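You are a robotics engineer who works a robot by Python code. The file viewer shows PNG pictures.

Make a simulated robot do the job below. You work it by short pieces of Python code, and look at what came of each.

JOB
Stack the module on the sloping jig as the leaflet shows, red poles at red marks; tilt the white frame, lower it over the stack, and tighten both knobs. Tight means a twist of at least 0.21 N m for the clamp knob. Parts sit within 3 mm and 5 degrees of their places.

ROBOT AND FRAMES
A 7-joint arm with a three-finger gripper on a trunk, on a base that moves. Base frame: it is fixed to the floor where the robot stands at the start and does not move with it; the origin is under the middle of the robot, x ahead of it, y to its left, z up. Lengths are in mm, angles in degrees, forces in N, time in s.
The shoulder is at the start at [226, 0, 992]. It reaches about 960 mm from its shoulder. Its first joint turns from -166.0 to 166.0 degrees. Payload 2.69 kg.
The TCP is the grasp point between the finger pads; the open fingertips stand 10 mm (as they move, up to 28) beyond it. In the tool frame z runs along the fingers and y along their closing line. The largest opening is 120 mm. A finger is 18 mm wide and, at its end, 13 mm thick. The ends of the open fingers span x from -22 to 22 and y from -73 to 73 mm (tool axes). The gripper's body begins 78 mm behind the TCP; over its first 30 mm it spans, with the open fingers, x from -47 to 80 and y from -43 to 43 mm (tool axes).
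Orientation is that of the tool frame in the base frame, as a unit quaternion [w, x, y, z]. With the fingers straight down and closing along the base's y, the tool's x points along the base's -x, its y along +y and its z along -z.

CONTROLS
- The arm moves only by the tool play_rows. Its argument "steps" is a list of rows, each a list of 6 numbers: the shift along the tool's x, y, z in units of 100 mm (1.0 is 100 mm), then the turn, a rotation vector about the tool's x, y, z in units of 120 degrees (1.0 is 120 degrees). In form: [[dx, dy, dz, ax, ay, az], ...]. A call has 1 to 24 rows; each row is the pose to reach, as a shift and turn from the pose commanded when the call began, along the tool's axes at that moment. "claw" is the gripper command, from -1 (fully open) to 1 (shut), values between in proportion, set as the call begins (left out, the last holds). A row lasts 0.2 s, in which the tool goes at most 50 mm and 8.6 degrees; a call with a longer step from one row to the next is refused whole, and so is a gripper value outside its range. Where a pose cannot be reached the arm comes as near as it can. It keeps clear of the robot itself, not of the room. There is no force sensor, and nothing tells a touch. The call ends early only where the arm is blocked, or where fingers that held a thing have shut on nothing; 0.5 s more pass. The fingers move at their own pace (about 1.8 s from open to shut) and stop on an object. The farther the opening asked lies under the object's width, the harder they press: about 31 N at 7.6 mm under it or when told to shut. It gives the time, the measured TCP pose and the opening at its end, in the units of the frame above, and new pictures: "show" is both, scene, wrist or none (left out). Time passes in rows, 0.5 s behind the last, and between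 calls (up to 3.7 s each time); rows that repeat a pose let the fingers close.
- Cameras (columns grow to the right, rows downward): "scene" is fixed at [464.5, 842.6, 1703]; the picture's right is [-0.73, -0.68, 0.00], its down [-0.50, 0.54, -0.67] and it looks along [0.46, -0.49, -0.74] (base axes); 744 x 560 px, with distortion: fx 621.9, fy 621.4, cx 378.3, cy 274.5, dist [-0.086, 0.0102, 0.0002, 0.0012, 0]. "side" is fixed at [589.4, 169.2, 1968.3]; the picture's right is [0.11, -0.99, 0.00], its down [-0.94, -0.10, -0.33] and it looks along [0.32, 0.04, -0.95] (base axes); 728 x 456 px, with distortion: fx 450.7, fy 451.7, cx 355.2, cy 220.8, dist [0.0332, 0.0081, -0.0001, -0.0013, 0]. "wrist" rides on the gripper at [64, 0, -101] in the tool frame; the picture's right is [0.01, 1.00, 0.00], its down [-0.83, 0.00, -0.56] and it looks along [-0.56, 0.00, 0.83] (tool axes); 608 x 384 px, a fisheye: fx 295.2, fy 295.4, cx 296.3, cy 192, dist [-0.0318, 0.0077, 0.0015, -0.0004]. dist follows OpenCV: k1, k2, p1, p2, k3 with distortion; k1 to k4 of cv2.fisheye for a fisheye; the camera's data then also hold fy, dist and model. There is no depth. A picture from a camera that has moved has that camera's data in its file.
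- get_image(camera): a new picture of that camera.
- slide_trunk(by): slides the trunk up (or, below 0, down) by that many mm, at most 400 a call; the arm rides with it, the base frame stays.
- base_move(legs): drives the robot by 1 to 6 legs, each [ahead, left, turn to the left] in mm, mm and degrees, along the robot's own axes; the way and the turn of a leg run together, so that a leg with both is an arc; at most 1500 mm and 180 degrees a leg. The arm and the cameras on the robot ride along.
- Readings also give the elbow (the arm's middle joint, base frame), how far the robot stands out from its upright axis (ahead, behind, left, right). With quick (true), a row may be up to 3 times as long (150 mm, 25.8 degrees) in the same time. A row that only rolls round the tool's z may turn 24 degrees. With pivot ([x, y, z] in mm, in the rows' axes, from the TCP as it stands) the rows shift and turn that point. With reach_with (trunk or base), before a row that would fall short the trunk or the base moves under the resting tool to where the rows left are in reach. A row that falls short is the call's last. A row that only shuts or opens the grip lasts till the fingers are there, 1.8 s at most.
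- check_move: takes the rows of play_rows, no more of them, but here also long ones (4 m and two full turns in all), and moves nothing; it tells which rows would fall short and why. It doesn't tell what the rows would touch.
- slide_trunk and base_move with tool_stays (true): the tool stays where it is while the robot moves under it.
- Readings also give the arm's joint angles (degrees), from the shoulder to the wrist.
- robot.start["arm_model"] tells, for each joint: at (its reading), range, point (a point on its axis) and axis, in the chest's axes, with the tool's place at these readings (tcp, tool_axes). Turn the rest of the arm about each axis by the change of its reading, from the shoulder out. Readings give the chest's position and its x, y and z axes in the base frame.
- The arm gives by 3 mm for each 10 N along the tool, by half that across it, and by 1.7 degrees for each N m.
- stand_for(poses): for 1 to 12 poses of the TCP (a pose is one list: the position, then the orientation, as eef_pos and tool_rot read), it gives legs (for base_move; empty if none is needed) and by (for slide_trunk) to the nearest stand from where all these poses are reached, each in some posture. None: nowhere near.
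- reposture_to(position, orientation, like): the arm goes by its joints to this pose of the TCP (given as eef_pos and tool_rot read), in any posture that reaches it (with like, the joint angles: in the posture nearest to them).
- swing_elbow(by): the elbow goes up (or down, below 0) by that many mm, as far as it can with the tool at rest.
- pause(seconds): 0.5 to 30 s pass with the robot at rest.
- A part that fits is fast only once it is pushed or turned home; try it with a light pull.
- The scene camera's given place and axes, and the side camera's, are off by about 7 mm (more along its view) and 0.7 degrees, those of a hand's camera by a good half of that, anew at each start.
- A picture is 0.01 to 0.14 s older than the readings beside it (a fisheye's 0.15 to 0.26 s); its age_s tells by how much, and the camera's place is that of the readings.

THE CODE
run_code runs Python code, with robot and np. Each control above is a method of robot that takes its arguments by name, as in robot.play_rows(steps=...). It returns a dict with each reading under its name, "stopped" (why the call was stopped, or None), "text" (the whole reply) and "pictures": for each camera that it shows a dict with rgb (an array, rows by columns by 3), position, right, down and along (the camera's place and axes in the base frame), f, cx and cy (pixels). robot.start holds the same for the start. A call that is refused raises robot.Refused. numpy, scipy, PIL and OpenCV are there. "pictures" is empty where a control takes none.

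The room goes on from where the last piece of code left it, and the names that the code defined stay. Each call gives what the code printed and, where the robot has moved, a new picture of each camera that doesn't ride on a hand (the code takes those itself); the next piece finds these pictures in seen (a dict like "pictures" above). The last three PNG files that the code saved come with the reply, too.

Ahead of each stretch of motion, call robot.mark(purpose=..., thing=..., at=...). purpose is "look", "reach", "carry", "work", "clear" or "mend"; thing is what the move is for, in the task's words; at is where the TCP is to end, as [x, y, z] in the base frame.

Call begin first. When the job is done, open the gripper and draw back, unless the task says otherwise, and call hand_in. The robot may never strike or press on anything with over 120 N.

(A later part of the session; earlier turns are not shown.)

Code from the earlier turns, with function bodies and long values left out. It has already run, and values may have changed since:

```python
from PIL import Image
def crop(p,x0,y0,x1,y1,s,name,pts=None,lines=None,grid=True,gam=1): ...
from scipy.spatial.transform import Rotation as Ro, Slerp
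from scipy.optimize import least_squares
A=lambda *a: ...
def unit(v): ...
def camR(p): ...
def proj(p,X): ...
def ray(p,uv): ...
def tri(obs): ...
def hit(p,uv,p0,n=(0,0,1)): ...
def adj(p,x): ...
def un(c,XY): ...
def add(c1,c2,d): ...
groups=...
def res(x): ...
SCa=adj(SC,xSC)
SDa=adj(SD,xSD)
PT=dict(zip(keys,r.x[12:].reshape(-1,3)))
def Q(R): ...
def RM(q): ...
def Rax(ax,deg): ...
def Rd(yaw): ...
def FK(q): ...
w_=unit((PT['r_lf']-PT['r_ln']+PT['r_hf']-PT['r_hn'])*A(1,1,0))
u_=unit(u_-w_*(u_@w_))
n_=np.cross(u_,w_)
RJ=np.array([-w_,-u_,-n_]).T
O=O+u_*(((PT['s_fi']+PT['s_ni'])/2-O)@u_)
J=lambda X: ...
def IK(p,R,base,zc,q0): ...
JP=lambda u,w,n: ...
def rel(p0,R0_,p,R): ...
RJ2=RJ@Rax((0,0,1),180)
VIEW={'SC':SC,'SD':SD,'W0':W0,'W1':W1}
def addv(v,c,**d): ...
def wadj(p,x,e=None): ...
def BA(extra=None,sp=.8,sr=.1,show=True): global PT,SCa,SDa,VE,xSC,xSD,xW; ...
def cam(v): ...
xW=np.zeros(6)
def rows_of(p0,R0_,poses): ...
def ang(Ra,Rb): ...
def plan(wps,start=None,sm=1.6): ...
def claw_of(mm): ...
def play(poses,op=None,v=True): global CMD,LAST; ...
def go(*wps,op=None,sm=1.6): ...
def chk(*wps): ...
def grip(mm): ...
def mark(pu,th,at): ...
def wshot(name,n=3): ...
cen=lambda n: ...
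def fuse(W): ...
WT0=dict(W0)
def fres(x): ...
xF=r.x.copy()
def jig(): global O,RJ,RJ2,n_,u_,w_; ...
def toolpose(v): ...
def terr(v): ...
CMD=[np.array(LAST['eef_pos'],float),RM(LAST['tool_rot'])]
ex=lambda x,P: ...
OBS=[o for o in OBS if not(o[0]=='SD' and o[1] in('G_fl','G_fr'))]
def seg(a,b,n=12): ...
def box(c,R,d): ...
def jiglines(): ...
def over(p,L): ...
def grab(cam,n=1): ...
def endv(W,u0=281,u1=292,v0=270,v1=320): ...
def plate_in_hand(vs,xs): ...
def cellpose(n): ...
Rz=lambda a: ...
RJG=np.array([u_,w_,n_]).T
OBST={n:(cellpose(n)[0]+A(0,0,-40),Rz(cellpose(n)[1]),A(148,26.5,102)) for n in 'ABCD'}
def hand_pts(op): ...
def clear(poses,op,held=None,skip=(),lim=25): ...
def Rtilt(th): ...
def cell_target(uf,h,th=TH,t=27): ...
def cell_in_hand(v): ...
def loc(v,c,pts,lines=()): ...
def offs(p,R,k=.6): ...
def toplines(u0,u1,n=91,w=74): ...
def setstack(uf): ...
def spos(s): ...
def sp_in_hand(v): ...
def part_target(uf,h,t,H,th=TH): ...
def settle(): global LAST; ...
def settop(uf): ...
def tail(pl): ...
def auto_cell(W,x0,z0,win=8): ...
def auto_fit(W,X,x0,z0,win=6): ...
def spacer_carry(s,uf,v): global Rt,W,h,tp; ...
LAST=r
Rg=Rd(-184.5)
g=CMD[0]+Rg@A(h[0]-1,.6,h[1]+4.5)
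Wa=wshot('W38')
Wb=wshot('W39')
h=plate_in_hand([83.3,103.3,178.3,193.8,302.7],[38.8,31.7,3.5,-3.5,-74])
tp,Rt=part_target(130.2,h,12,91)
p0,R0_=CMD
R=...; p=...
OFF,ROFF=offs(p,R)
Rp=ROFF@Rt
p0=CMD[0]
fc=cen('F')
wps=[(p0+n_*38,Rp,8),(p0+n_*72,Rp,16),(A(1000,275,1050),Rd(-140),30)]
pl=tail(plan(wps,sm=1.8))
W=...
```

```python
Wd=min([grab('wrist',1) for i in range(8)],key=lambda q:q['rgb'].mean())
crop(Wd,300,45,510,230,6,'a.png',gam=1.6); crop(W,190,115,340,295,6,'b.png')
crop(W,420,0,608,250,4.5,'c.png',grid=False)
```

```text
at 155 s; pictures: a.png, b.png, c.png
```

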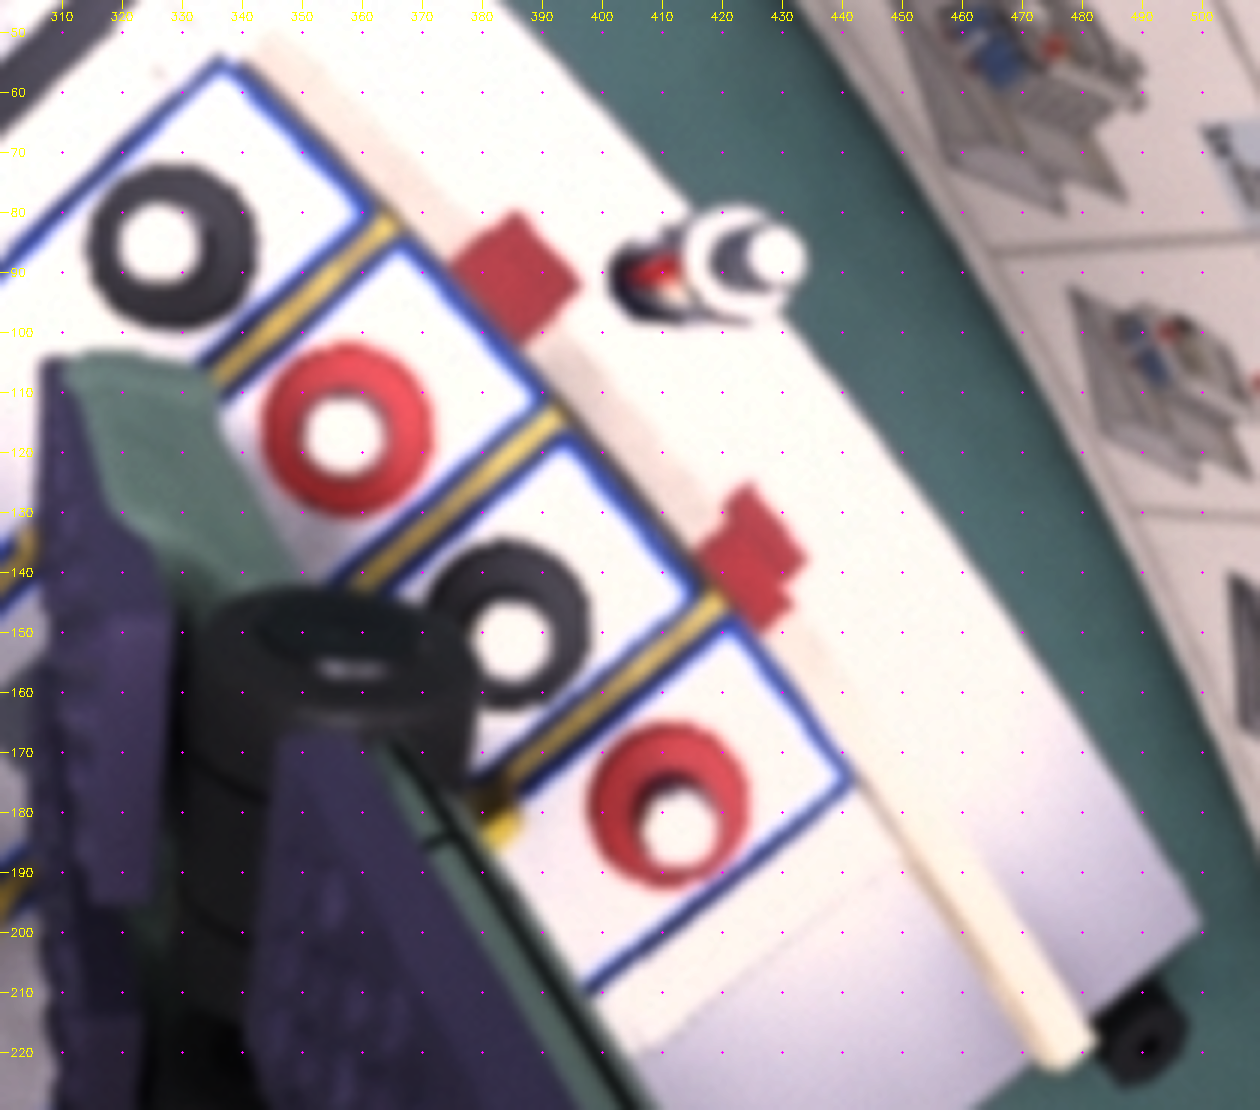

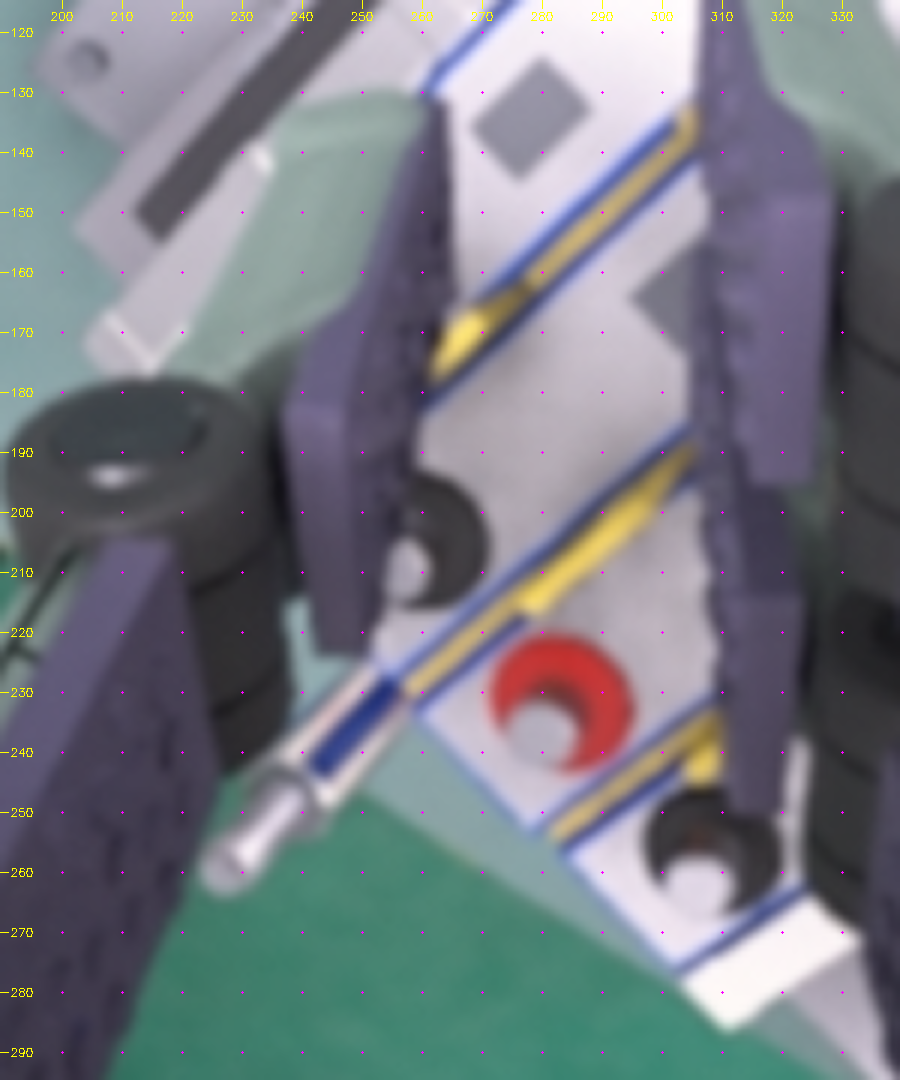

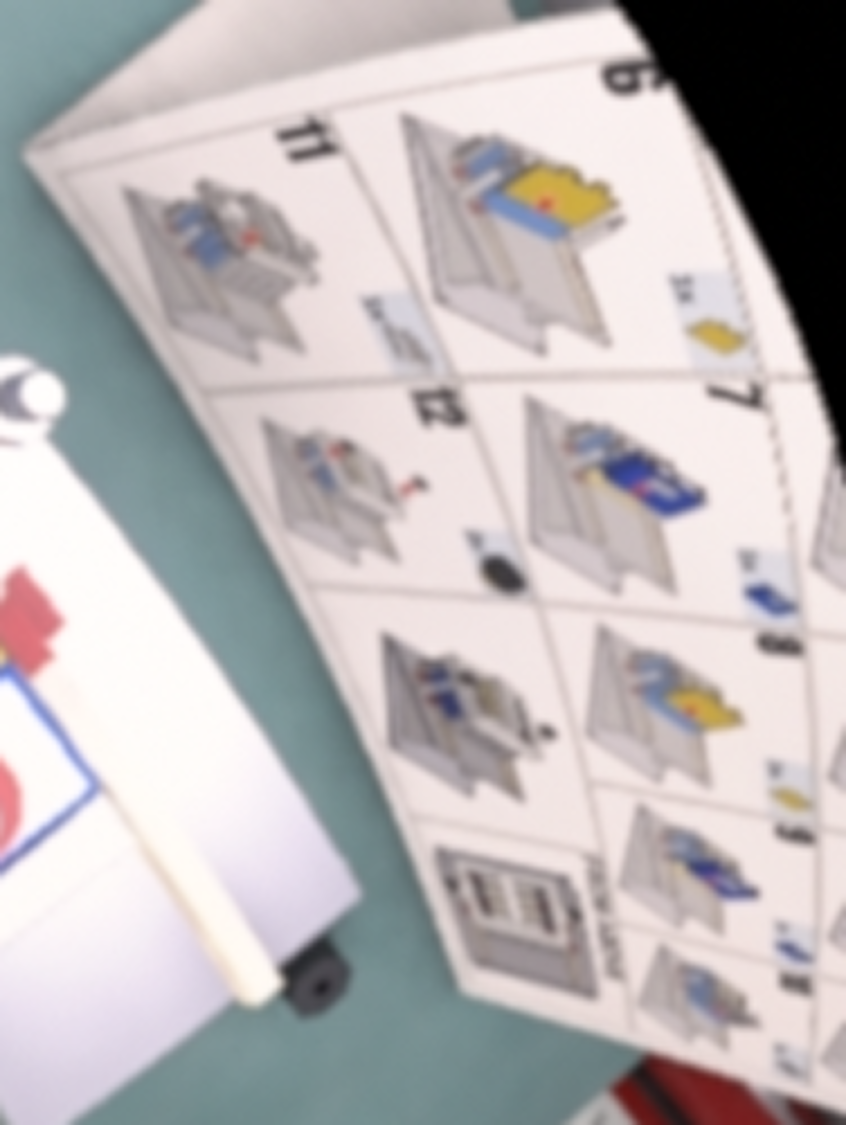

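```python
c=(0,0,2.5)
OBS=[o for o in OBS if not(o[0]=='SC' and o[1]=='pn_t')]
addv('SC',(335,170,6),v1=(329,429),v2=(399,358),v3=(471,289),v4=(536,217),pn_t=(680,472),P1f=(204,323),P2f=(273,253),P3f=(343,188),P4f=(408,116),P1n=(453,512),P2n=(523,439),P3n=(597,367),P4n=(663,293))
addv('W20',c,B_v=(68,105),B_bnr=(265,230),r_hn=(1211,651),K2=(1421,94),S2_n=(1381,634),v1=(502,374))
addv('W24',c,r_hn=(1180,641),K2=(1398,84),S2_n=(1365,627),v1=(455,363),pn_t=(648,795))
addv('W26',c,r_hn=(1139,634),K2=(1372,71),S3_n=(1388,611),v1=(395,356),v2=(500,366),pn_t=(585,774),C_nr=(38,617))
addv('W27',c,C_v=(714,343),K1=(983,115),F_hn=(1243,232),F_hf=(1497,368),F_nl=(1339,47),F_nr=(1204,442),F_fr=(1415,494),A_bnl=(1437,562),A_bnr=(1310,716))
addv('W29',c,r_hn=(1100,629),K2=(1347,66),S3_n=(1369,609),v1=(358,353),v2=(452,362),pn_t=(542,756))
addv('W31',c,r_hn=(1064,628),K2=(1326,54),E2_fr=(1501,398),E2_nr=(1406,598),v1=(314,353),v2=(396,362),v3=(503,378))
addv('W33',c,r_hn=(1075,537),K2=(1292,61),K1=(19,383),E2_fr=(1461,363),E2_nr=(1383,547),v1=(477,281),v2=(561,283),v3=(658,294),pn_t=(610,619),P3f=(632,100))
addv('W40',c,K2=(1265,33),v1=(236,349),v2=(297,354),v3=(376,366),v4=(476,373))
addv('W41',(300,45,6),pf_t=(777,256),P1f=(158,243),P2f=(345,435),P3f=(512,641),P4f=(677,828),r_hf=(1205,920),K2=(1150,1044))
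addv('W41',(190,115,6),pn_t=(226,868),v1=(531,119),P3n=(542,732),P4n=(698,887),b_ln=(88,60),r_ln=(73,228),s_no=(134,211))
groups+= [['pf_t','pn_t']]
STALE={'W2':2.5,'W3':3,'W5':2,'W10':3,'W12':2.5}
import inspect
def ex(x,P): return np.r_[(x[12:15]-A(4.8,3.5,3.2))/A(.3,.4,.6),(x[17]-xF[5])/.15]
BA(ex,sp=1.1,sr=.25); jig(); WT=wadj(WT0,xW)
for k in ['pf_t','pn_t','v1','v2','v3','v4','P1f','P2f','P3f','P4f','P3n','P4n','m1','m2','m3','m4','s_fi','s_ni']: print(k,J(PT[k]))
for k in ['F_hf','F_hn','F_fl','F_fr','F_nl','F_nr','K1','K2']: print(k,PT[k])
print(np.linalg.norm(PT['F_hf']-PT['F_hn']),np.linalg.norm(PT['pf_t']-PT['pn_t']))
```

```text
SC [-2.35  5.02  7.05 -0.23  0.42  0.13] SD [-5.43 -2.64 -4.61  0.09  0.07  0.5 ] 
W [ 4.69  3.4   3.05  0.21  0.22 -0.04] +- [0.28 0.37 0.56 0.08 0.08 0.08] pt sd [0.91 0.76 0.95]
SC rms 0.20 worst P3f [-0.42 -0.7 ] 
SD rms 0.23 worst C_bnl [-0.98 -0.53] 
W1 rms 0.30 worst F_nl [-0.85  0.03] [-0.31 -0.33  0.76 -0.01 -0.05  0.09]
W0 rms 0.22 worst D_nl [-0.5   0.45] [ 0.87 -0.41  0.26  0.04  0.06  0.13]
W2 rms 0.24 worst r_ln [-0.61  0.71] [-1.15  0.86 -0.11 -0.03  0.06  0.2 ]
W3 rms 0.22 worst D_fr [-0.98  0.13] [-0.38  1.18  0.52  0.27  0.29  0.64]
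W4 rms 0.12 worst t2d [-0.19  0.07] [ 0.19  0.23  0.02 -0.12  0.06 -0.03]
W5 rms 0.26 worst t1b [ 0.17 -0.84] [-0.21 -0.64 -0.26 -0.13 -0.03 -0.1 ]
W10 rms 0.18 worst E2_fr [ 0.06 -0.5 ] [ 0.33 -0.17 -0.88 -0.1  -0.08  0.06]
W12 rms 0.31 worst D_fr [-0.93  0.28] [-0.24 -0.12  0.44  0.06 -0.08  0.06]
W20 rms 0.21 worst r_hn [0.05 0.46] [-0.13  0.18 -0.25 -0.09 -0.17 -0.03]
W24 rms 0.21 worst K2 [ 0.08 -0.44] [-0.66  0.89 -0.29  0.   -0.2  -0.04]
W26 rms 0.41 worst C_nr [ 1.23 -0.13] [-0.35 -0.37 -0.87 -0.11 -0.02  0.02]
W27 rms 0.37 worst A_bnl [-1.45  0.26] [ 0.44  0.6   0.03 -0.14  0.18 -0.04]
W29 rms 0.12 worst pn_t [-0.27  0.05] [ 0.3   0.33  0.31 -0.05 -0.04 -0.03]
W31 rms 0.22 worst r_hn [ 0.24 -0.65] [-0.17 -0.2  -0.23  0.02  0.03 -0.07]
W33 rms 0.36 worst K1 [-1.02  0.42] [ 0.84 -0.18  0.18  0.11 -0.05 -0.17]
W40 rms 0.08 worst v3 [0.18 0.03] [ 0.23 -0.41  0.68 -0.04 -0.03 -0.11]
W41 rms 0.16 worst pn_t [-0.07  0.55] [ 0.55 -1.52 -0.4  -0.16 -0.15 -0.71]
O [974.44 254.73 847.64] yaw -4.3315172107302145 slope 20.8716524966031
pf_t [ 71.47 103.09 112.93]
pn_t [  71.6  -102.64  112.84]
v1 [26.15 -0.26 91.69]
v2 [56.3   0.24 92.  ]
v3 [86.39 -0.51 92.19]
v4 [116.2    0.8   92.38]
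P1f [ 25.68  52.31 100.84]
P2f [ 56.15  52.94 100.08]
P3f [ 86.02  52.09 101.94]
P4f [116.25  53.14 100.8 ]
P3n [ 86.01 -54.36 101.15]
P4n [116.19 -53.13 101.83]
m1 [ 26.38 -82.01  16.09]
m2 [56.96 82.44 16.  ]
m3 [ 86.99 -82.21  16.39]
m4 [117.49  82.17  16.14]
s_fi [-0.05 71.52 56.55]
s_ni [  0.05 -70.38  56.72]
F_hf [1243.32  610.66  828.64]
F_hn [1042.92  660.    828.64]
F_fl [1241.8   692.91  828.6 ]
F_fr [1204.25  539.19  828.62]
F_nl [1081.57  731.44  828.69]
F_nr [1044.4   577.77  828.55]
K1 [949.73 690.26 818.8 ]
K2 [1054.13 -134.18  818.96]
206.37836257809394 205.72663212883182
at 155 s; pictures: none, as the robot has not moved
```

```python
def setjig(yaw,slope,mid):
    global u_,w_,n_,O,RJ,RJ2,RJG
    w_=Rz(yaw)@A(1,0,0); s=np.radians(slope); u_=Rz(yaw)@A(0,-np.cos(s),np.sin(s)); n_=np.cross(u_,w_)
    RJ=np.array([-w_,-u_,-n_]).T;RJ2=RJ@Rax((0,0,1),180); RJG=np.array([u_,w_,n_]).T; O=mid-u_*71.4-n_*112.5
setjig(-4.4,21.1,(PT['pf_t']+PT['pn_t'])/2)
for k in ['pf_t','pn_t','v1','v4','m1','m4','s_fi','s_ni','r_hn','r_ln']: print(k,J(PT[k]))
fc=(PT['F_hf']+PT['F_hn'])/2; d=PT['F_hf']-PT['F_hn']; faz=np.degrees(np.arctan2(d[1],d[0])); print(fc,faz,cen('F'))
Rg=Rd(faz-90); g=fc+A(0,0,24+58)
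wps=[(g+A(-12,-28,50),Rg,44),(g,Rg,22)]
pl=tail(plan(wps,sm=2))
if clear(pl,44)>4:
    mark('reach','white frame',fc+A(0,0,34)); play(pl,46)
    W=wshot('W42'); fuse(W)
    crop(W,0,0,608,340,2.5,'a.png',gam=2.2)
    crop(VIEW['W34'],420,180,590,310,6,'b.png',gam=1.6)
    crop(VIEW['W27'],460,10,608,205,5,'c.png',gam=2)
```

```text
pf_t [ 71.22 102.86 112.59]
pn_t [  71.58 -102.86  112.41]
v1 [25.93 -0.53 91.48]
v4 [115.98   0.63  91.81]
m1 [ 25.95 -82.25  15.85]
m4 [116.88  82.04  15.6 ]
s_fi [-0.49 71.24 56.48]
s_ni [ -0.22 -70.66  56.59]
r_hn [ 229.88 -117.38   -1.02]
r_ln [ -38.42 -117.79   -0.07]
[1143.12  635.33  828.64] -13.832440969550206 [1143.    635.33  828.61]
rows 15 clearance {}
t 158.3 rows 15 cmd [1143.12  635.33  910.64] err [ 1.78 -0.43  0.46] rot [ 0.14 -0.18 -0.14] open 45.7 q [-22. 107. -89.  73. -74.  96.  -8.] chest 992.1
W42 cam in cmd [  64.11    0.36 -101.06] in read [  64.42   -1.37 -100.4 ]
at 158 s; pictures: scene, side, a.png, b.png, c.png
```

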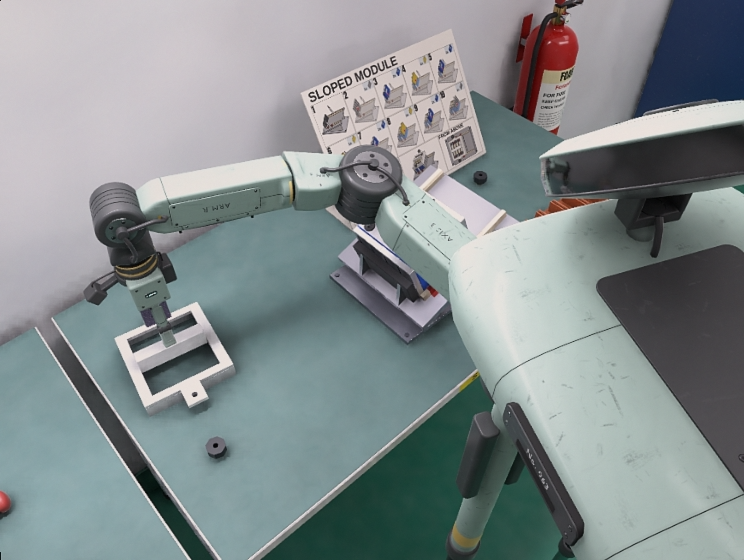

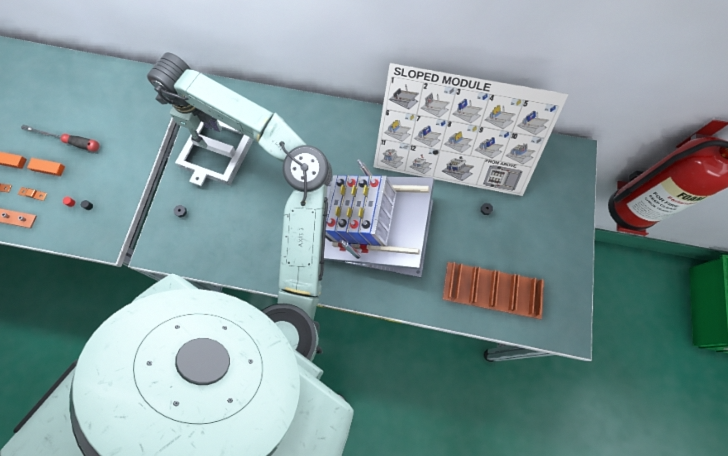

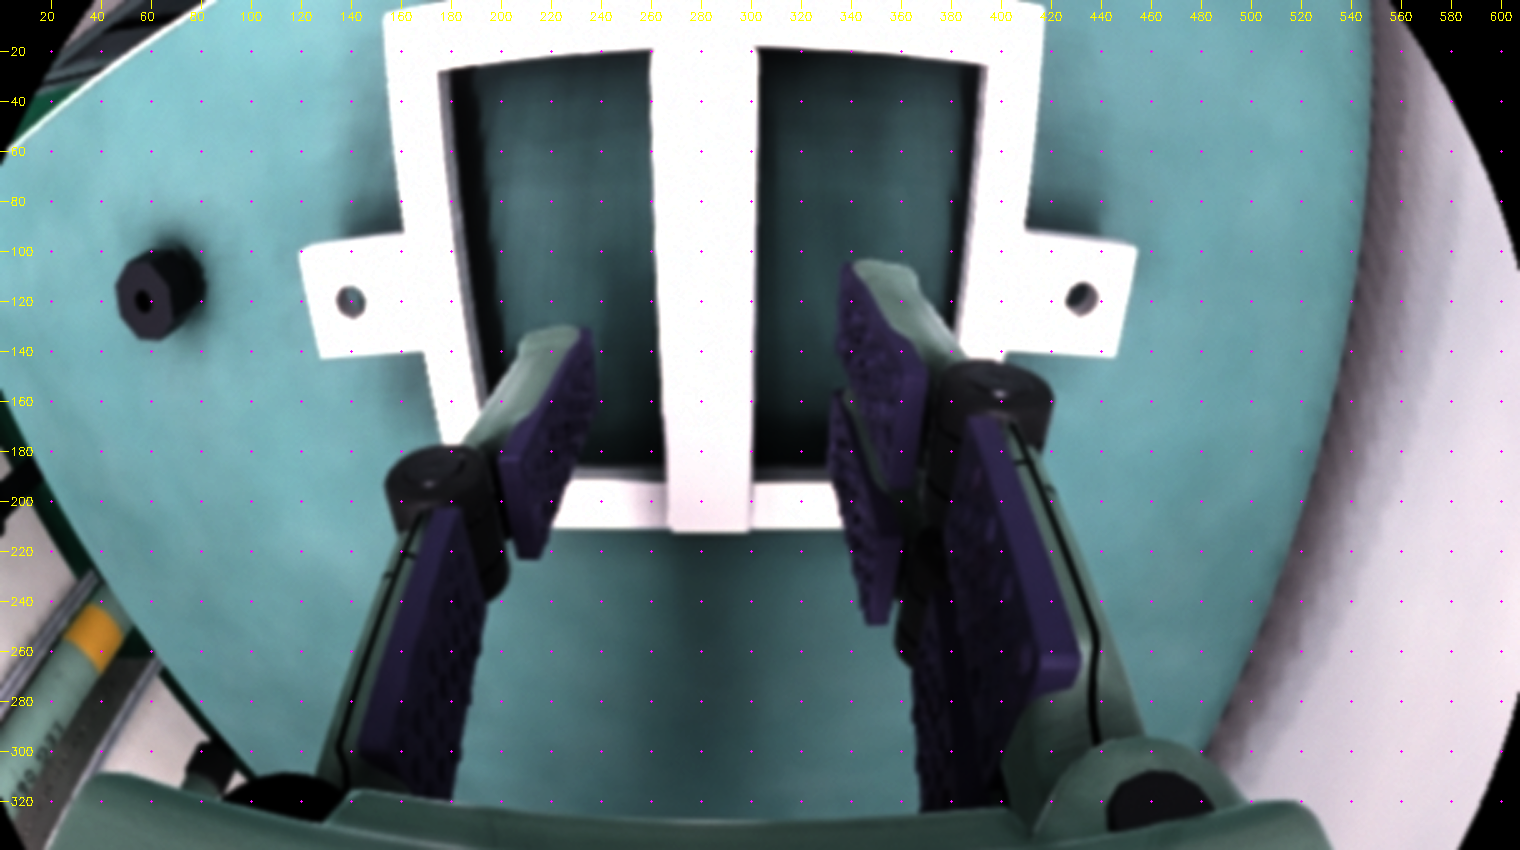

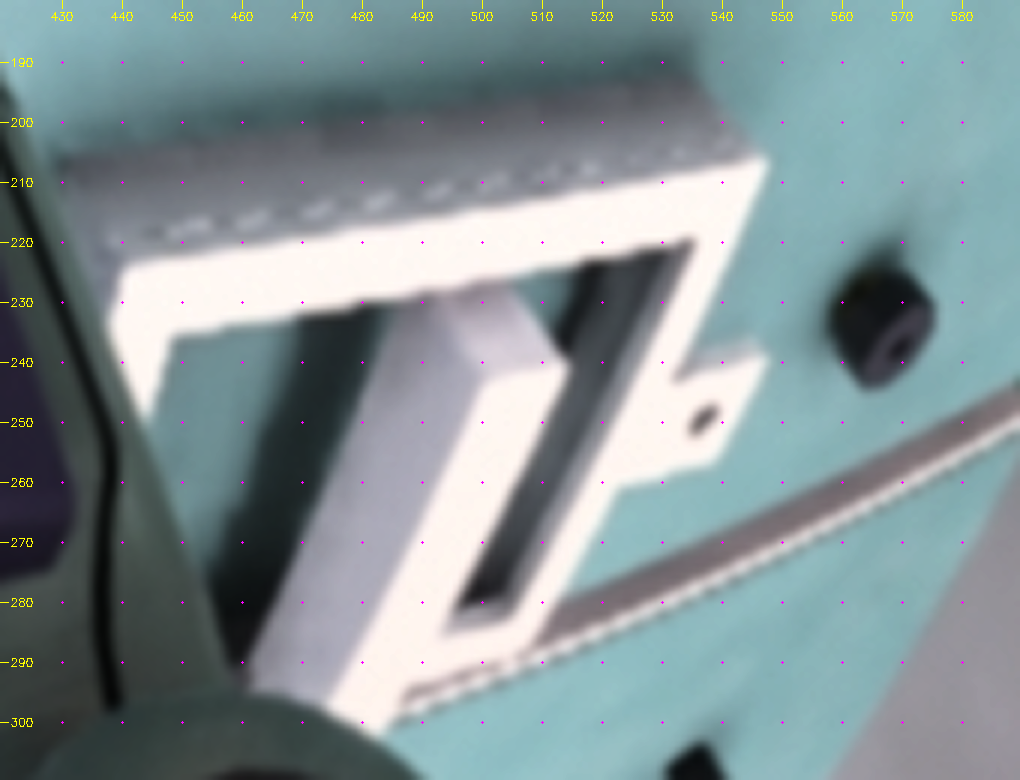

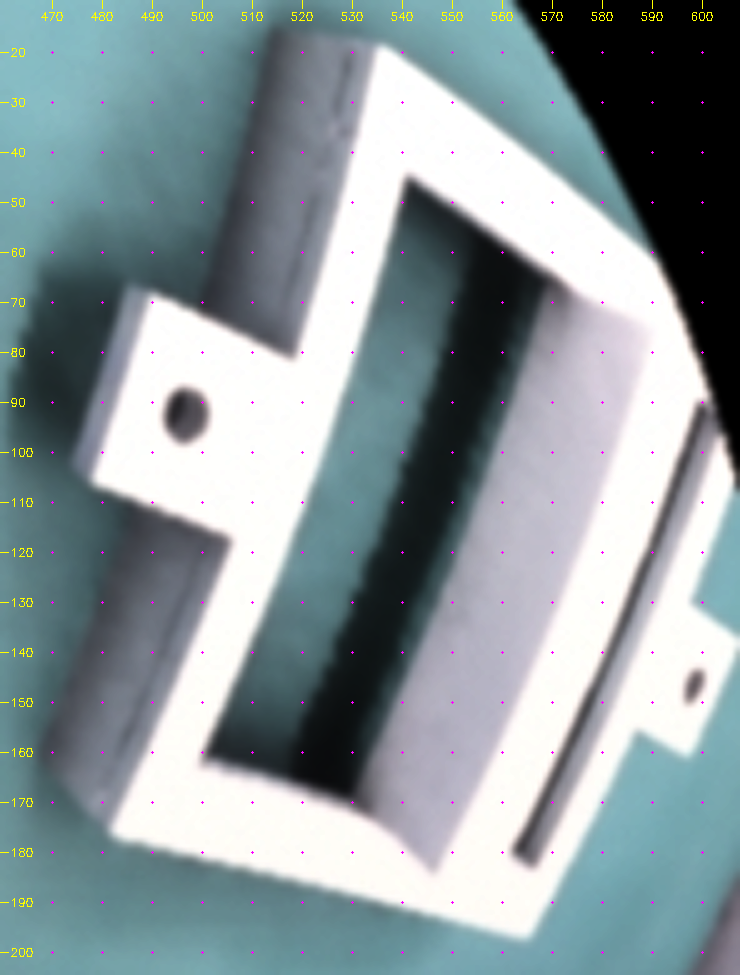

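```python
c=(0,0,2.5)
p,R=loc('W42',c,[('F_hn',(350,302)),('F_hf',(1082,298)),('K1',(144,301)),('F_nl',(382,14)),('F_fl',(1044,7))])
loc('W34',(420,180,6),[('F_nr',(770,158)),('F_fr',(124,265)),('F_hn',(704,421)),('K1',(900,351))])
RF=Rd(faz-90); Fl=lambda X:RF.T@(X-fc)
C42,C34,C27=cam('W42'),cam('W34'),cam('W27'); c34=(420,180,6);c27=(460,10,5)
X,e=tri([(C42,un(c,(671,533))),(C34,un(c34,(571,364))),(C27,un(c27,(436,877)))]); print('bar top near',Fl(X),e)
X,e=tri([(C42,un(c,(749,533))),(C34,un(c34,(485,375)))]); print('bar top far',Fl(X),e)
for nm,a in [('win',(438,71)),('win',(988,65)),('win',(620,480)),('out',(620,529)),('ear',(299,248)),('ear',(320,359)),('hole',(350,285)),('hole',(352,319)),('hole',(335,301)),('hole',(366,303))]: print(nm,Fl(hit(C42,un(c,a),fc[2])))
for nm,a,y in [('ear top',(91,482),-119),('ear bot',(73,467),-119),('ear top',(150,291),-119),('ear bot',(130,284),-119),('skirt bot',(42,765),-82),('skirt top',(107,833),-82),('bar bot',(440,570),-11),('bar top',(560,570),-11)]: print(nm,Fl(hit(C27,un(c27,a),fc+RF@A(0,y,0),RF[:,1])))
for a in [(492,290),(495,296)]: pass
print('tabs',[J(tri([(cam('W33'),un(c,a)),(cam('W40'),un(c,b))])[0]) for a,b in [((683,156),(333,211)),((686,246),(352,319)),((566,160),(247,223)),((572,244),(265,317))]])
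print('shoulder',J(hit(cam('W26'),un(c,(622,709)),PT['pn_t'],w_)),J(hit(cam('W41'),un((300,45,6),(738,264)),JP(0,0,91),n_)))
for a in [(682,262),(738,207),(738,321)]: print('post r',J(hit(cam('W41'),un((300,45,6),a),JP(0,0,91),n_)))
for a in [(777,225),(777,287),(808,256)]: print('stud r',J(hit(cam('W41'),un((300,45,6),a),JP(0,0,112.5),n_)))
for a in [(708,262),(735,227),(735,299)]: print('stud foot r',J(hit(cam('W41'),un((300,45,6),a),JP(0,0,91),n_)))
print('frame in tool',R.T@(fc-p),np.degrees(Ro.from_matrix(R.T@RF).as_rotvec()))
```

```text
res [0.5, -0.4, -0.2, 0.5, -0.3, 0.0, 0.1, 0.6, 0.1, -0.7]
W42 tool-cmd [ 1.48 -0.78 -0.12] [-0.02 -0.32  0.04]
tool in jig [-343.43  140.26  199.6 ]
res [0.3, -0.0, -0.4, 0.2, -0.0, 0.1, 0.2, -0.3]
W34 tool-cmd [1.96 0.72 0.57] [ 0.17 -0.09 -0.02]
tool in jig [-109.36  320.69  134.55]
bar top near [-60.78 -10.79 -25.4 ] 0.765157145414264
bar top far [-61.82  10.3  -24.33] 0.16058446845300978
win [ 60.74 -67.9    0.  ]
win [61.04 67.91  0.  ]
win [-60.9  -27.81   0.  ]
out [-79.23 -29.42   0.  ]
ear [  17.9  -117.96    0.  ]
ear [ -17.42 -118.91    0.  ]
hole [   4.84 -102.54    0.  ]
hole [  -5.55 -104.13    0.  ]
hole [   0.5  -108.79    0.  ]
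hole [ -1.06 -98.29   0.  ]
ear top [ -17.12 -119.     -0.84]
ear bot [ -16.6  -119.      5.47]
ear top [  17.08 -119.     -0.39]
ear bot [  16.92 -119.      5.58]
skirt bot [-80.04 -82.    28.74]
skirt top [-79.53 -82.     1.19]
bar bot [ -7.03 -11.     9.23]
bar top [  6.97 -11.   -21.35]
tabs [array([101.21,  39.56, 108.65]), array([101.71,  18.49, 109.25]), array([ 70.46,  38.51, 107.6 ]), array([ 71.08,  17.38, 108.57])]
shoulder [  71.31 -102.86   88.09] [ 71.09 102.14  91.  ]
post r [66.64 96.94 91.  ]
post r [ 66.07 106.8   91.  ]
post r [76.13 97.56 91.  ]
stud r [ 68.86 105.06 112.5 ]
stud r [ 73.79 100.54 112.5 ]
stud r [ 73.46 105.54 112.5 ]
stud foot r [68.62 99.42 91.  ]
stud foot r [ 67.6  104.87  91.  ]
stud foot r [73.95 99.03 91.  ]
frame in tool [ 0.32 -2.07 81.87] [ 0.31 -0.06  0.04]
at 158 s; pictures: none, as the robot has not moved
```

```python
g=CMD[0]+Rg@A(.3,-2.5,47.4)
go((g,Rg,14)); print(LAST['elbow']); grip(0)
Wa=wshot('W43')
mark('carry','white frame',JP(71.4,0,138))
go((g+A(0,0,20),Rg,8),sm=2)
Wb=wshot('W44')
Image.fromarray(np.vstack([crop(x,60,0,540,260,2.5,None,gam=2) for x in (Wa,Wb)])).save('a.png')
```

```text
t 159.6 rows 5 cmd [1140.77  636.22  863.24] err [ 2.23  0.08 -1.44] rot [ 0.14 -0.18 -0.14] open 45.7 q [-22. 104. -92.  76. -76.  92.  -6.] chest 992.1
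[988.3, 309.5, 1077.9]
t 160.6 rows 1 cmd [1140.77  636.22  863.24] err [ 2.23  0.08 -1.24] rot [ 0.14 -0.18 -0.14] open 22.1 q [-22. 104. -92.  76. -76.  92.  -6.] chest 992.1
W43 cam in cmd [ 65.71   1.36 -99.06] in read [  65.41   -0.7  -100.1 ]
t 161.9 rows 5 cmd [1140.77  636.22  883.24] err [ 1.43  0.08 -0.54] rot [ 0.14 -0.18 -0.14] open 22.1 q [-22. 106. -91.  75. -75.  93.  -7.] chest 992.0
W44 cam in cmd [  65.45    0.71 -100.36] in read [  65.34   -0.57 -100.7 ]
at 162 s; pictures: scene, side, a.png
```

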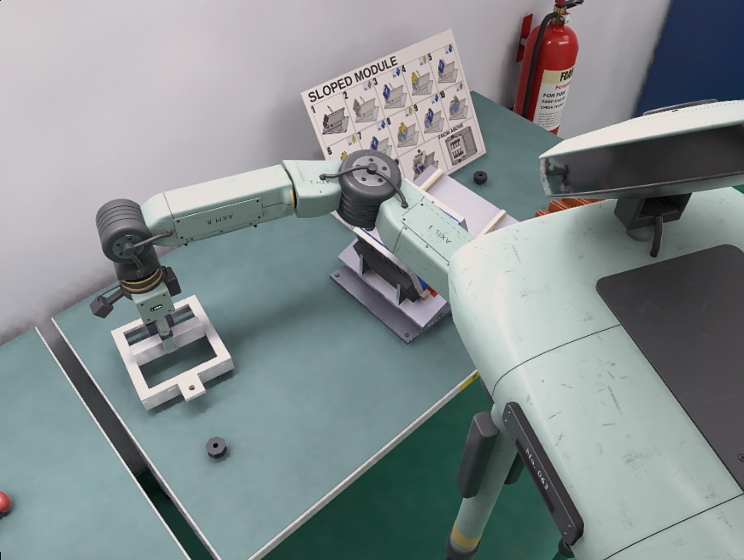

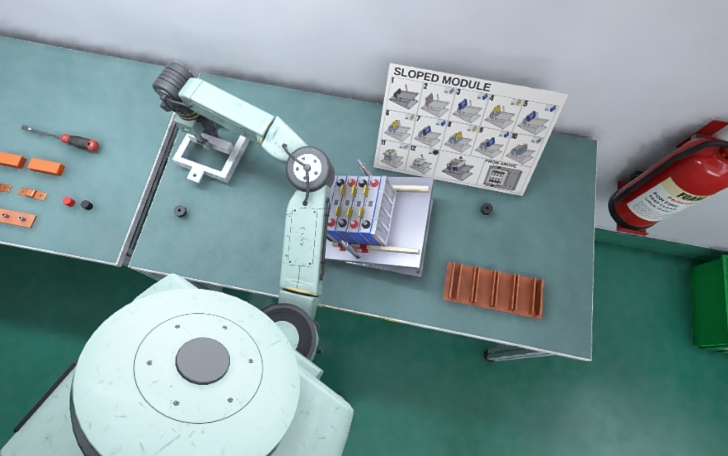

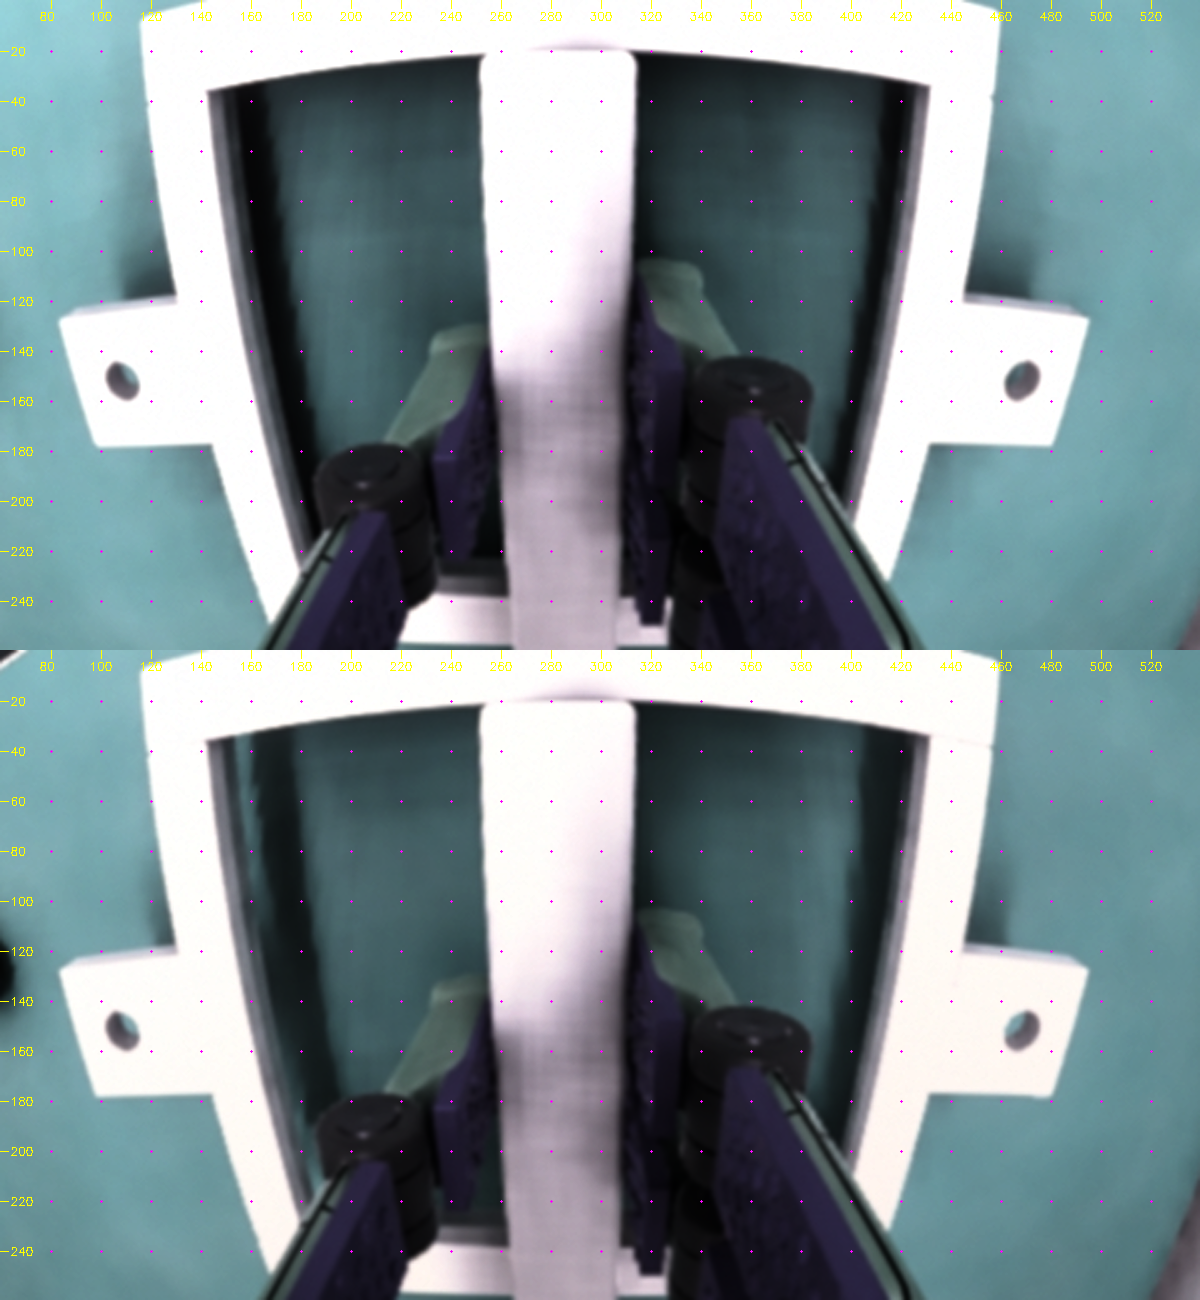

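```python
FPTS=np.array([[0,-103.1,0],[0,103.1,0],[61,-68,0],[61,68,0],[79.3,-82.3,0],[79.3,82.3,0],[17.3,-118.8,0],[-17.3,-118.8,0],[17.3,118.8,0],[-17.3,118.8,0],[-17.3,-82.3,0],[-17.3,82.3,0]])
U=np.array([un((60,0,2.5),a) for a in [(122,381),(1022,381),(206,91),(932,85),(139,26),(1001,21),(58,319),(95,447),(1090,319),(1052,446),(212,443),(931,443)]])
def blob(W,uv,r=11,dark=True):
    x,y=int(round(uv[0])),int(round(uv[1])); a=W['rgb'][y-r:y+r+1,x-r:x+r+1].astype(float).mean(2); m=np.clip((a.max()-a)/(a.max()-np.percentile(a,15))*1.4-.2,0,1); Y,X=np.mgrid[-r:r+1,-r:r+1]; return A(x+(m*X).sum()/m.sum(),y+(m*Y).sum()/m.sum())
print(U[:2],blob(Wb,U[0]),blob(Wb,U[1])); HOL=[blob(Wb,U[0]),blob(Wb,U[1])]; U[:2]=HOL
r=least_squares(lambda x:np.r_[(proj(WT,FPTS@Ro.from_rotvec(np.radians(x[3:])).as_matrix().T+x[:3])-U).ravel()/.4,x[3:]/.5],[0,0,34,0,0,0]); print(r.x,r.fun*.4)
FH=r.x[:3].copy(); FR=Ro.from_rotvec(np.radians(r.x[3:])).as_matrix()
print([hit(WT,U[i],FH,FR[:,2]) for i in(0,1)])
RFJ=np.array([-u_,w_,-n_]).T; print(np.linalg.det(RFJ))
def ftool(u,n,tilt=0):
    R=RFJ@Rax((0,1,0),tilt)@FR.T; return JP(u,0,n)-R@FH,R
print('level check',ftool(0,0,21)[1][:,2])
p0,R0_=CMD
wps=[(p0+A(-10,-20,45),R0_,22),(*ftool(-95,215,17),32),(*ftool(55,165,7),28,4),(*ftool(71.4,150,2),14,3),(*ftool(71.4,130,0),10,3)]
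chk(*wps,ftool(71.4,105)); pl=tail(plan(wps,sm=2.2))
clear(pl,22,(FH+A(0,0,15),A(158,164,30)),skip=('F','table'),lim=40)
```

```text
[[108.5 152.1]
 [468.5 152.1]] [108.28 152.15] [468.57 151.94]
[-1.42  0.74 33.2   0.38  0.32 -0.01] [ 1.03  0.6  -0.61  0.5   0.21  0.4  -0.27  0.94  0.12 -2.63  0.37 -3.01 -0.07  0.72  0.58  0.19 -0.26  0.04 -0.51  0.63  0.39  0.71 -0.87  0.7   0.3   0.26
 -0.  ]
[array([  -1.  , -103.02,   32.52]), array([ -1.07, 104.18,  33.88])]
0.9999999999999996
level check [ 0.01 -0.01 -1.  ]
every row is in reach
rows 23 clearance {'tabs': (22.7, 17), 'postn': (15.9, 20), 'postf': (16.5, 23), 'poles': (23.3, 18), 'stack': (12.0, 23)}
at 162 s; pictures: scene, side
```

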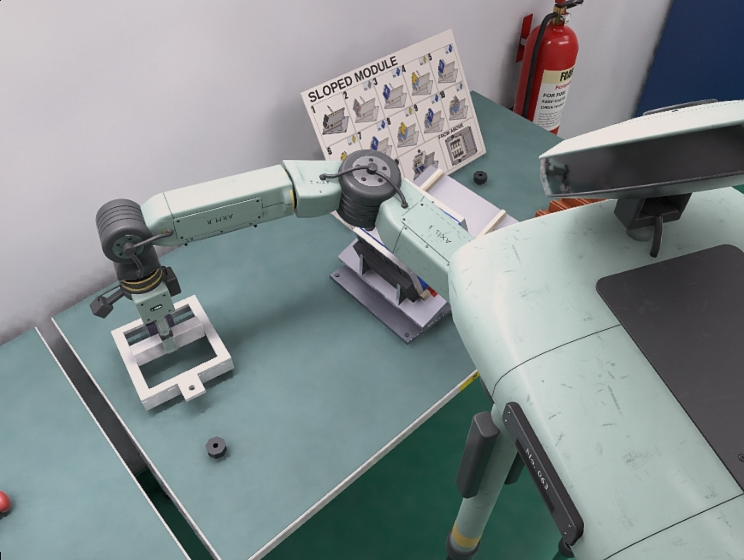

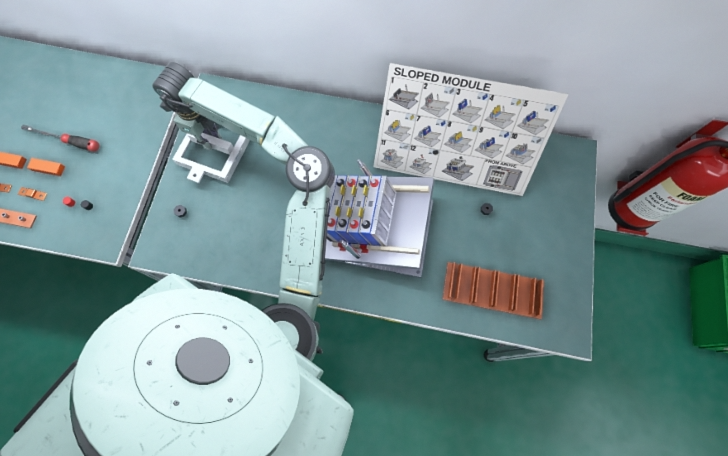

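```python
m=[0,1,2,3,6,7,8,9,10,11]
r=least_squares(lambda x:np.r_[(proj(WT,FPTS[m]@Ro.from_rotvec(np.radians(x[3:])).as_matrix().T+x[:3])-U[m]).ravel()/.4,x[3:]/.4],[0,0,34,0,0,0]); print(r.x,r.fun*.4)
FH=r.x[:3].copy(); FR=Ro.from_rotvec(np.radians(r.x[3:])).as_matrix()
print([hit(WT,U[i],FH,FR[:,2]) for i in(0,1)])
CMD[0]=CMD[0]+A(.7,-.7,0); p0,R0_=CMD
wps=[(p0+A(-10,-20,45),R0_,22),(*ftool(-95,215,17),32),(*ftool(55,165,7),28,4),(*ftool(71.4,150,2),14,3),(*ftool(71.4,128,0),10,3)]
pl=tail(plan(wps,sm=2.2))
if clear(pl,22,(FH+A(0,0,15),A(158,164,30)),skip=('F','table'),lim=40)>5 and len(pl)<=24:
    play(pl); settle()
    W=wshot('W45',5); fuse(W); print(blob(W,HOL[0])-HOL[0],blob(W,HOL[1])-HOL[1])
    crop(W,0,0,608,340,2.5,'a.png',gam=1.5,pts=proj(cam('W45'),[PT[k] for k in ['pf_t','pn_t','P1f','P2f','P3f','P4f','P3n','P4n']]))
```

```text
[-0.95  0.72 32.89  0.33  0.16 -0.02] [ 0.64  0.09 -0.1   0.02 -0.   -0.46 -0.08 -0.01 -0.43  0.14  0.16 -0.2   0.24 -0.53  0.06  0.31 -0.01  0.29 -0.42  0.34  0.33  0.16 -0.02]
[array([  -0.9 , -102.85,   32.3 ]), array([ -0.89, 103.89,  33.48])]
rows 24 clearance {'tabs': (22.7, 18), 'postn': (15.9, 21), 'postf': (16.5, 21), 'poles': (23.2, 19), 'stack': (10.8, 24)}
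t 166.9 rows 24 cmd [ 973.16  246.58 1023.37] err [1.14 0.52 0.33] rot [ 0.14 -0.22  0.19] open 22.1 q [ 41. 119. -63. 119. -62. 114. -29.] chest 994.0
read-cmd [1.14 0.52 0.63]
W45 cam in cmd [  66.86   -1.01 -101.17] in read [  66.67   -1.4  -100.28]
[ 0.34 -0.12] [0.31 0.19]
at 167 s; pictures: scene, side, a.png
```

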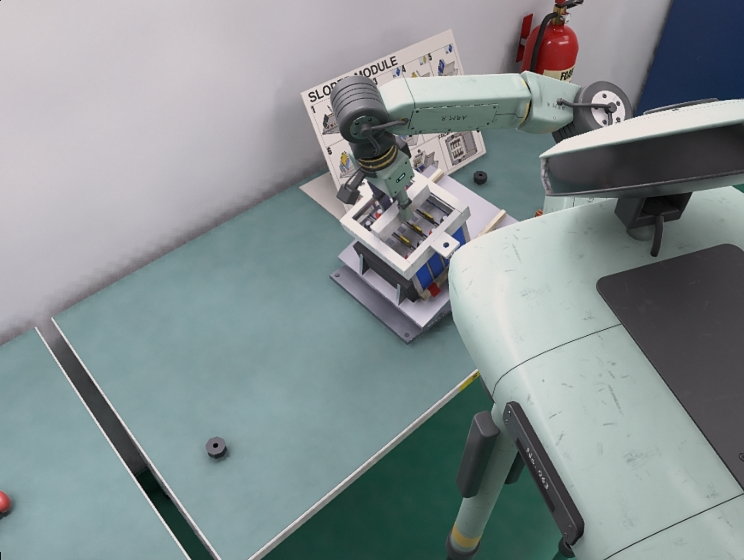

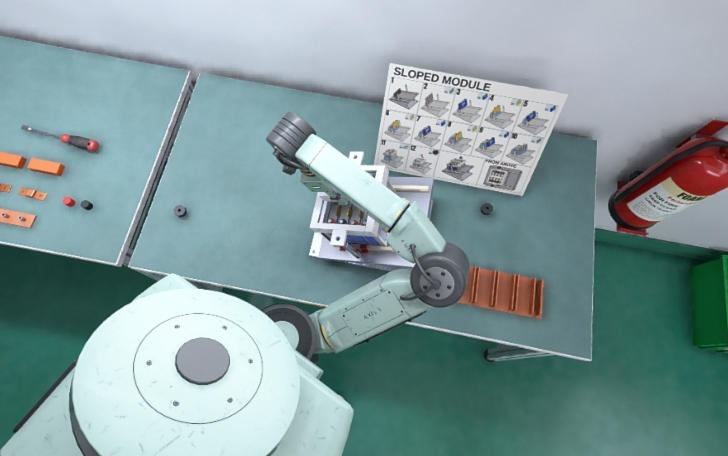

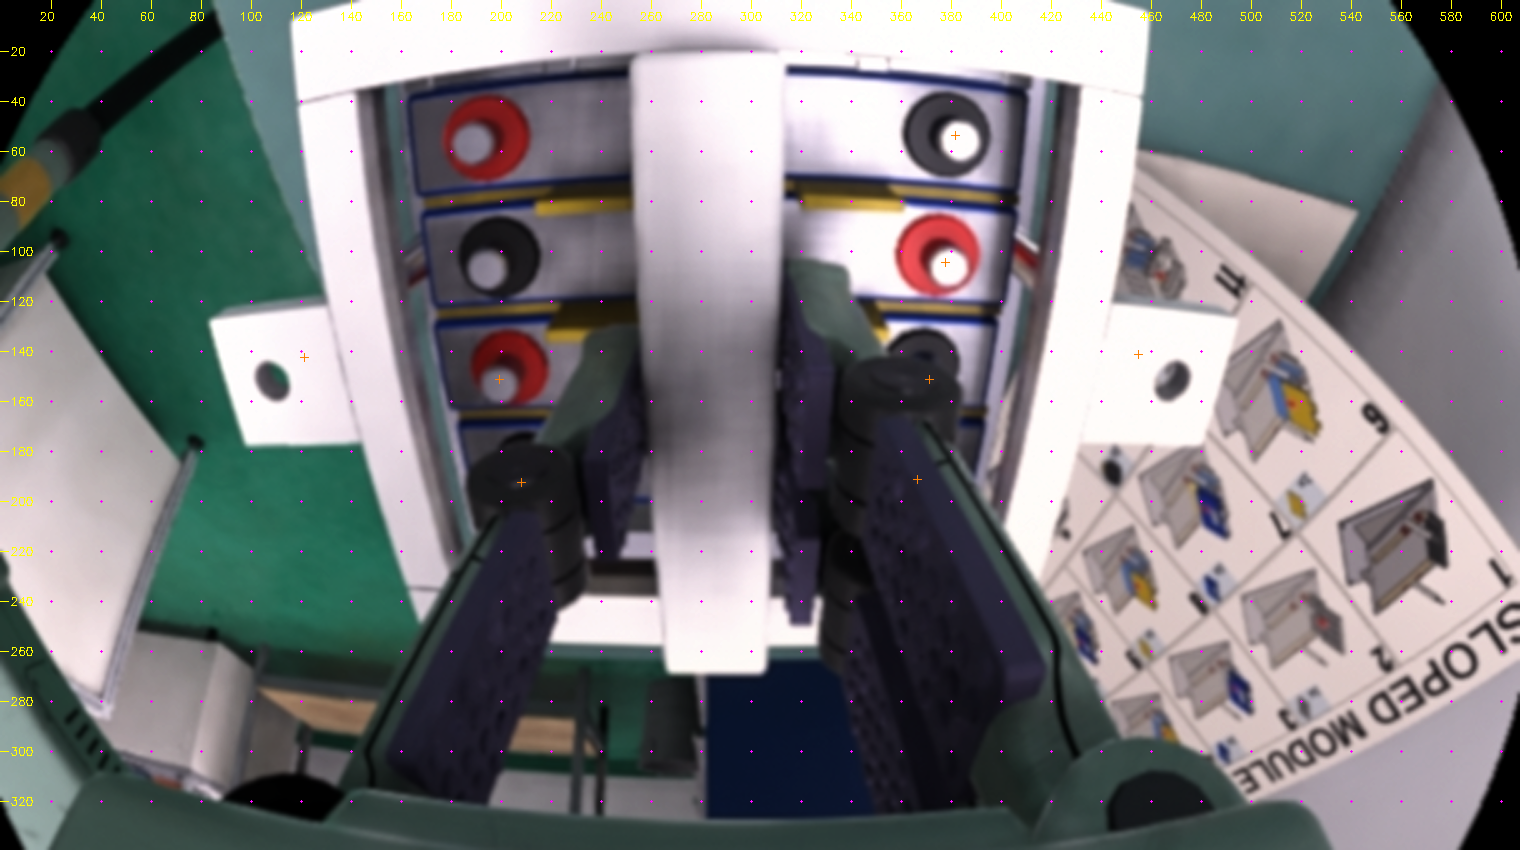

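```python
crop(W,150,20,425,175,5.5,'a.png',gam=1.0)
S45=grab('scene',5);D45=grab('side',5)
p,R=toolpose('W45'); HW=[p+R@(FH+FR@FPTS[i]) for i in(0,1)]
Image.fromarray(np.hstack([crop(S45,415,215,475,275,10,None,pts=proj(SCa,HW)),crop(D45,315,205,375,265,10,None,pts=proj(SDa,HW))])).save('b.png')
for k in ['v1','v2','v3','v4','P1f','P2f','P3f','P4f','P3n','P4n']: print(k,J(PT[k]))
```

```text
v1 [25.93 -0.53 91.48]
v2 [56.08  0.01 91.67]
v3 [86.18 -0.71 91.75]
v4 [115.98   0.63  91.81]
P1f [ 25.44  52.04 100.66]
P2f [55.91 52.71 99.77]
P3f [ 85.78  51.89 101.52]
P4f [116.01  52.97 100.26]
P3n [ 85.89 -54.56 100.68]
P4n [116.07 -53.3  101.25]
at 167 s; pictures: a.png, b.png
```

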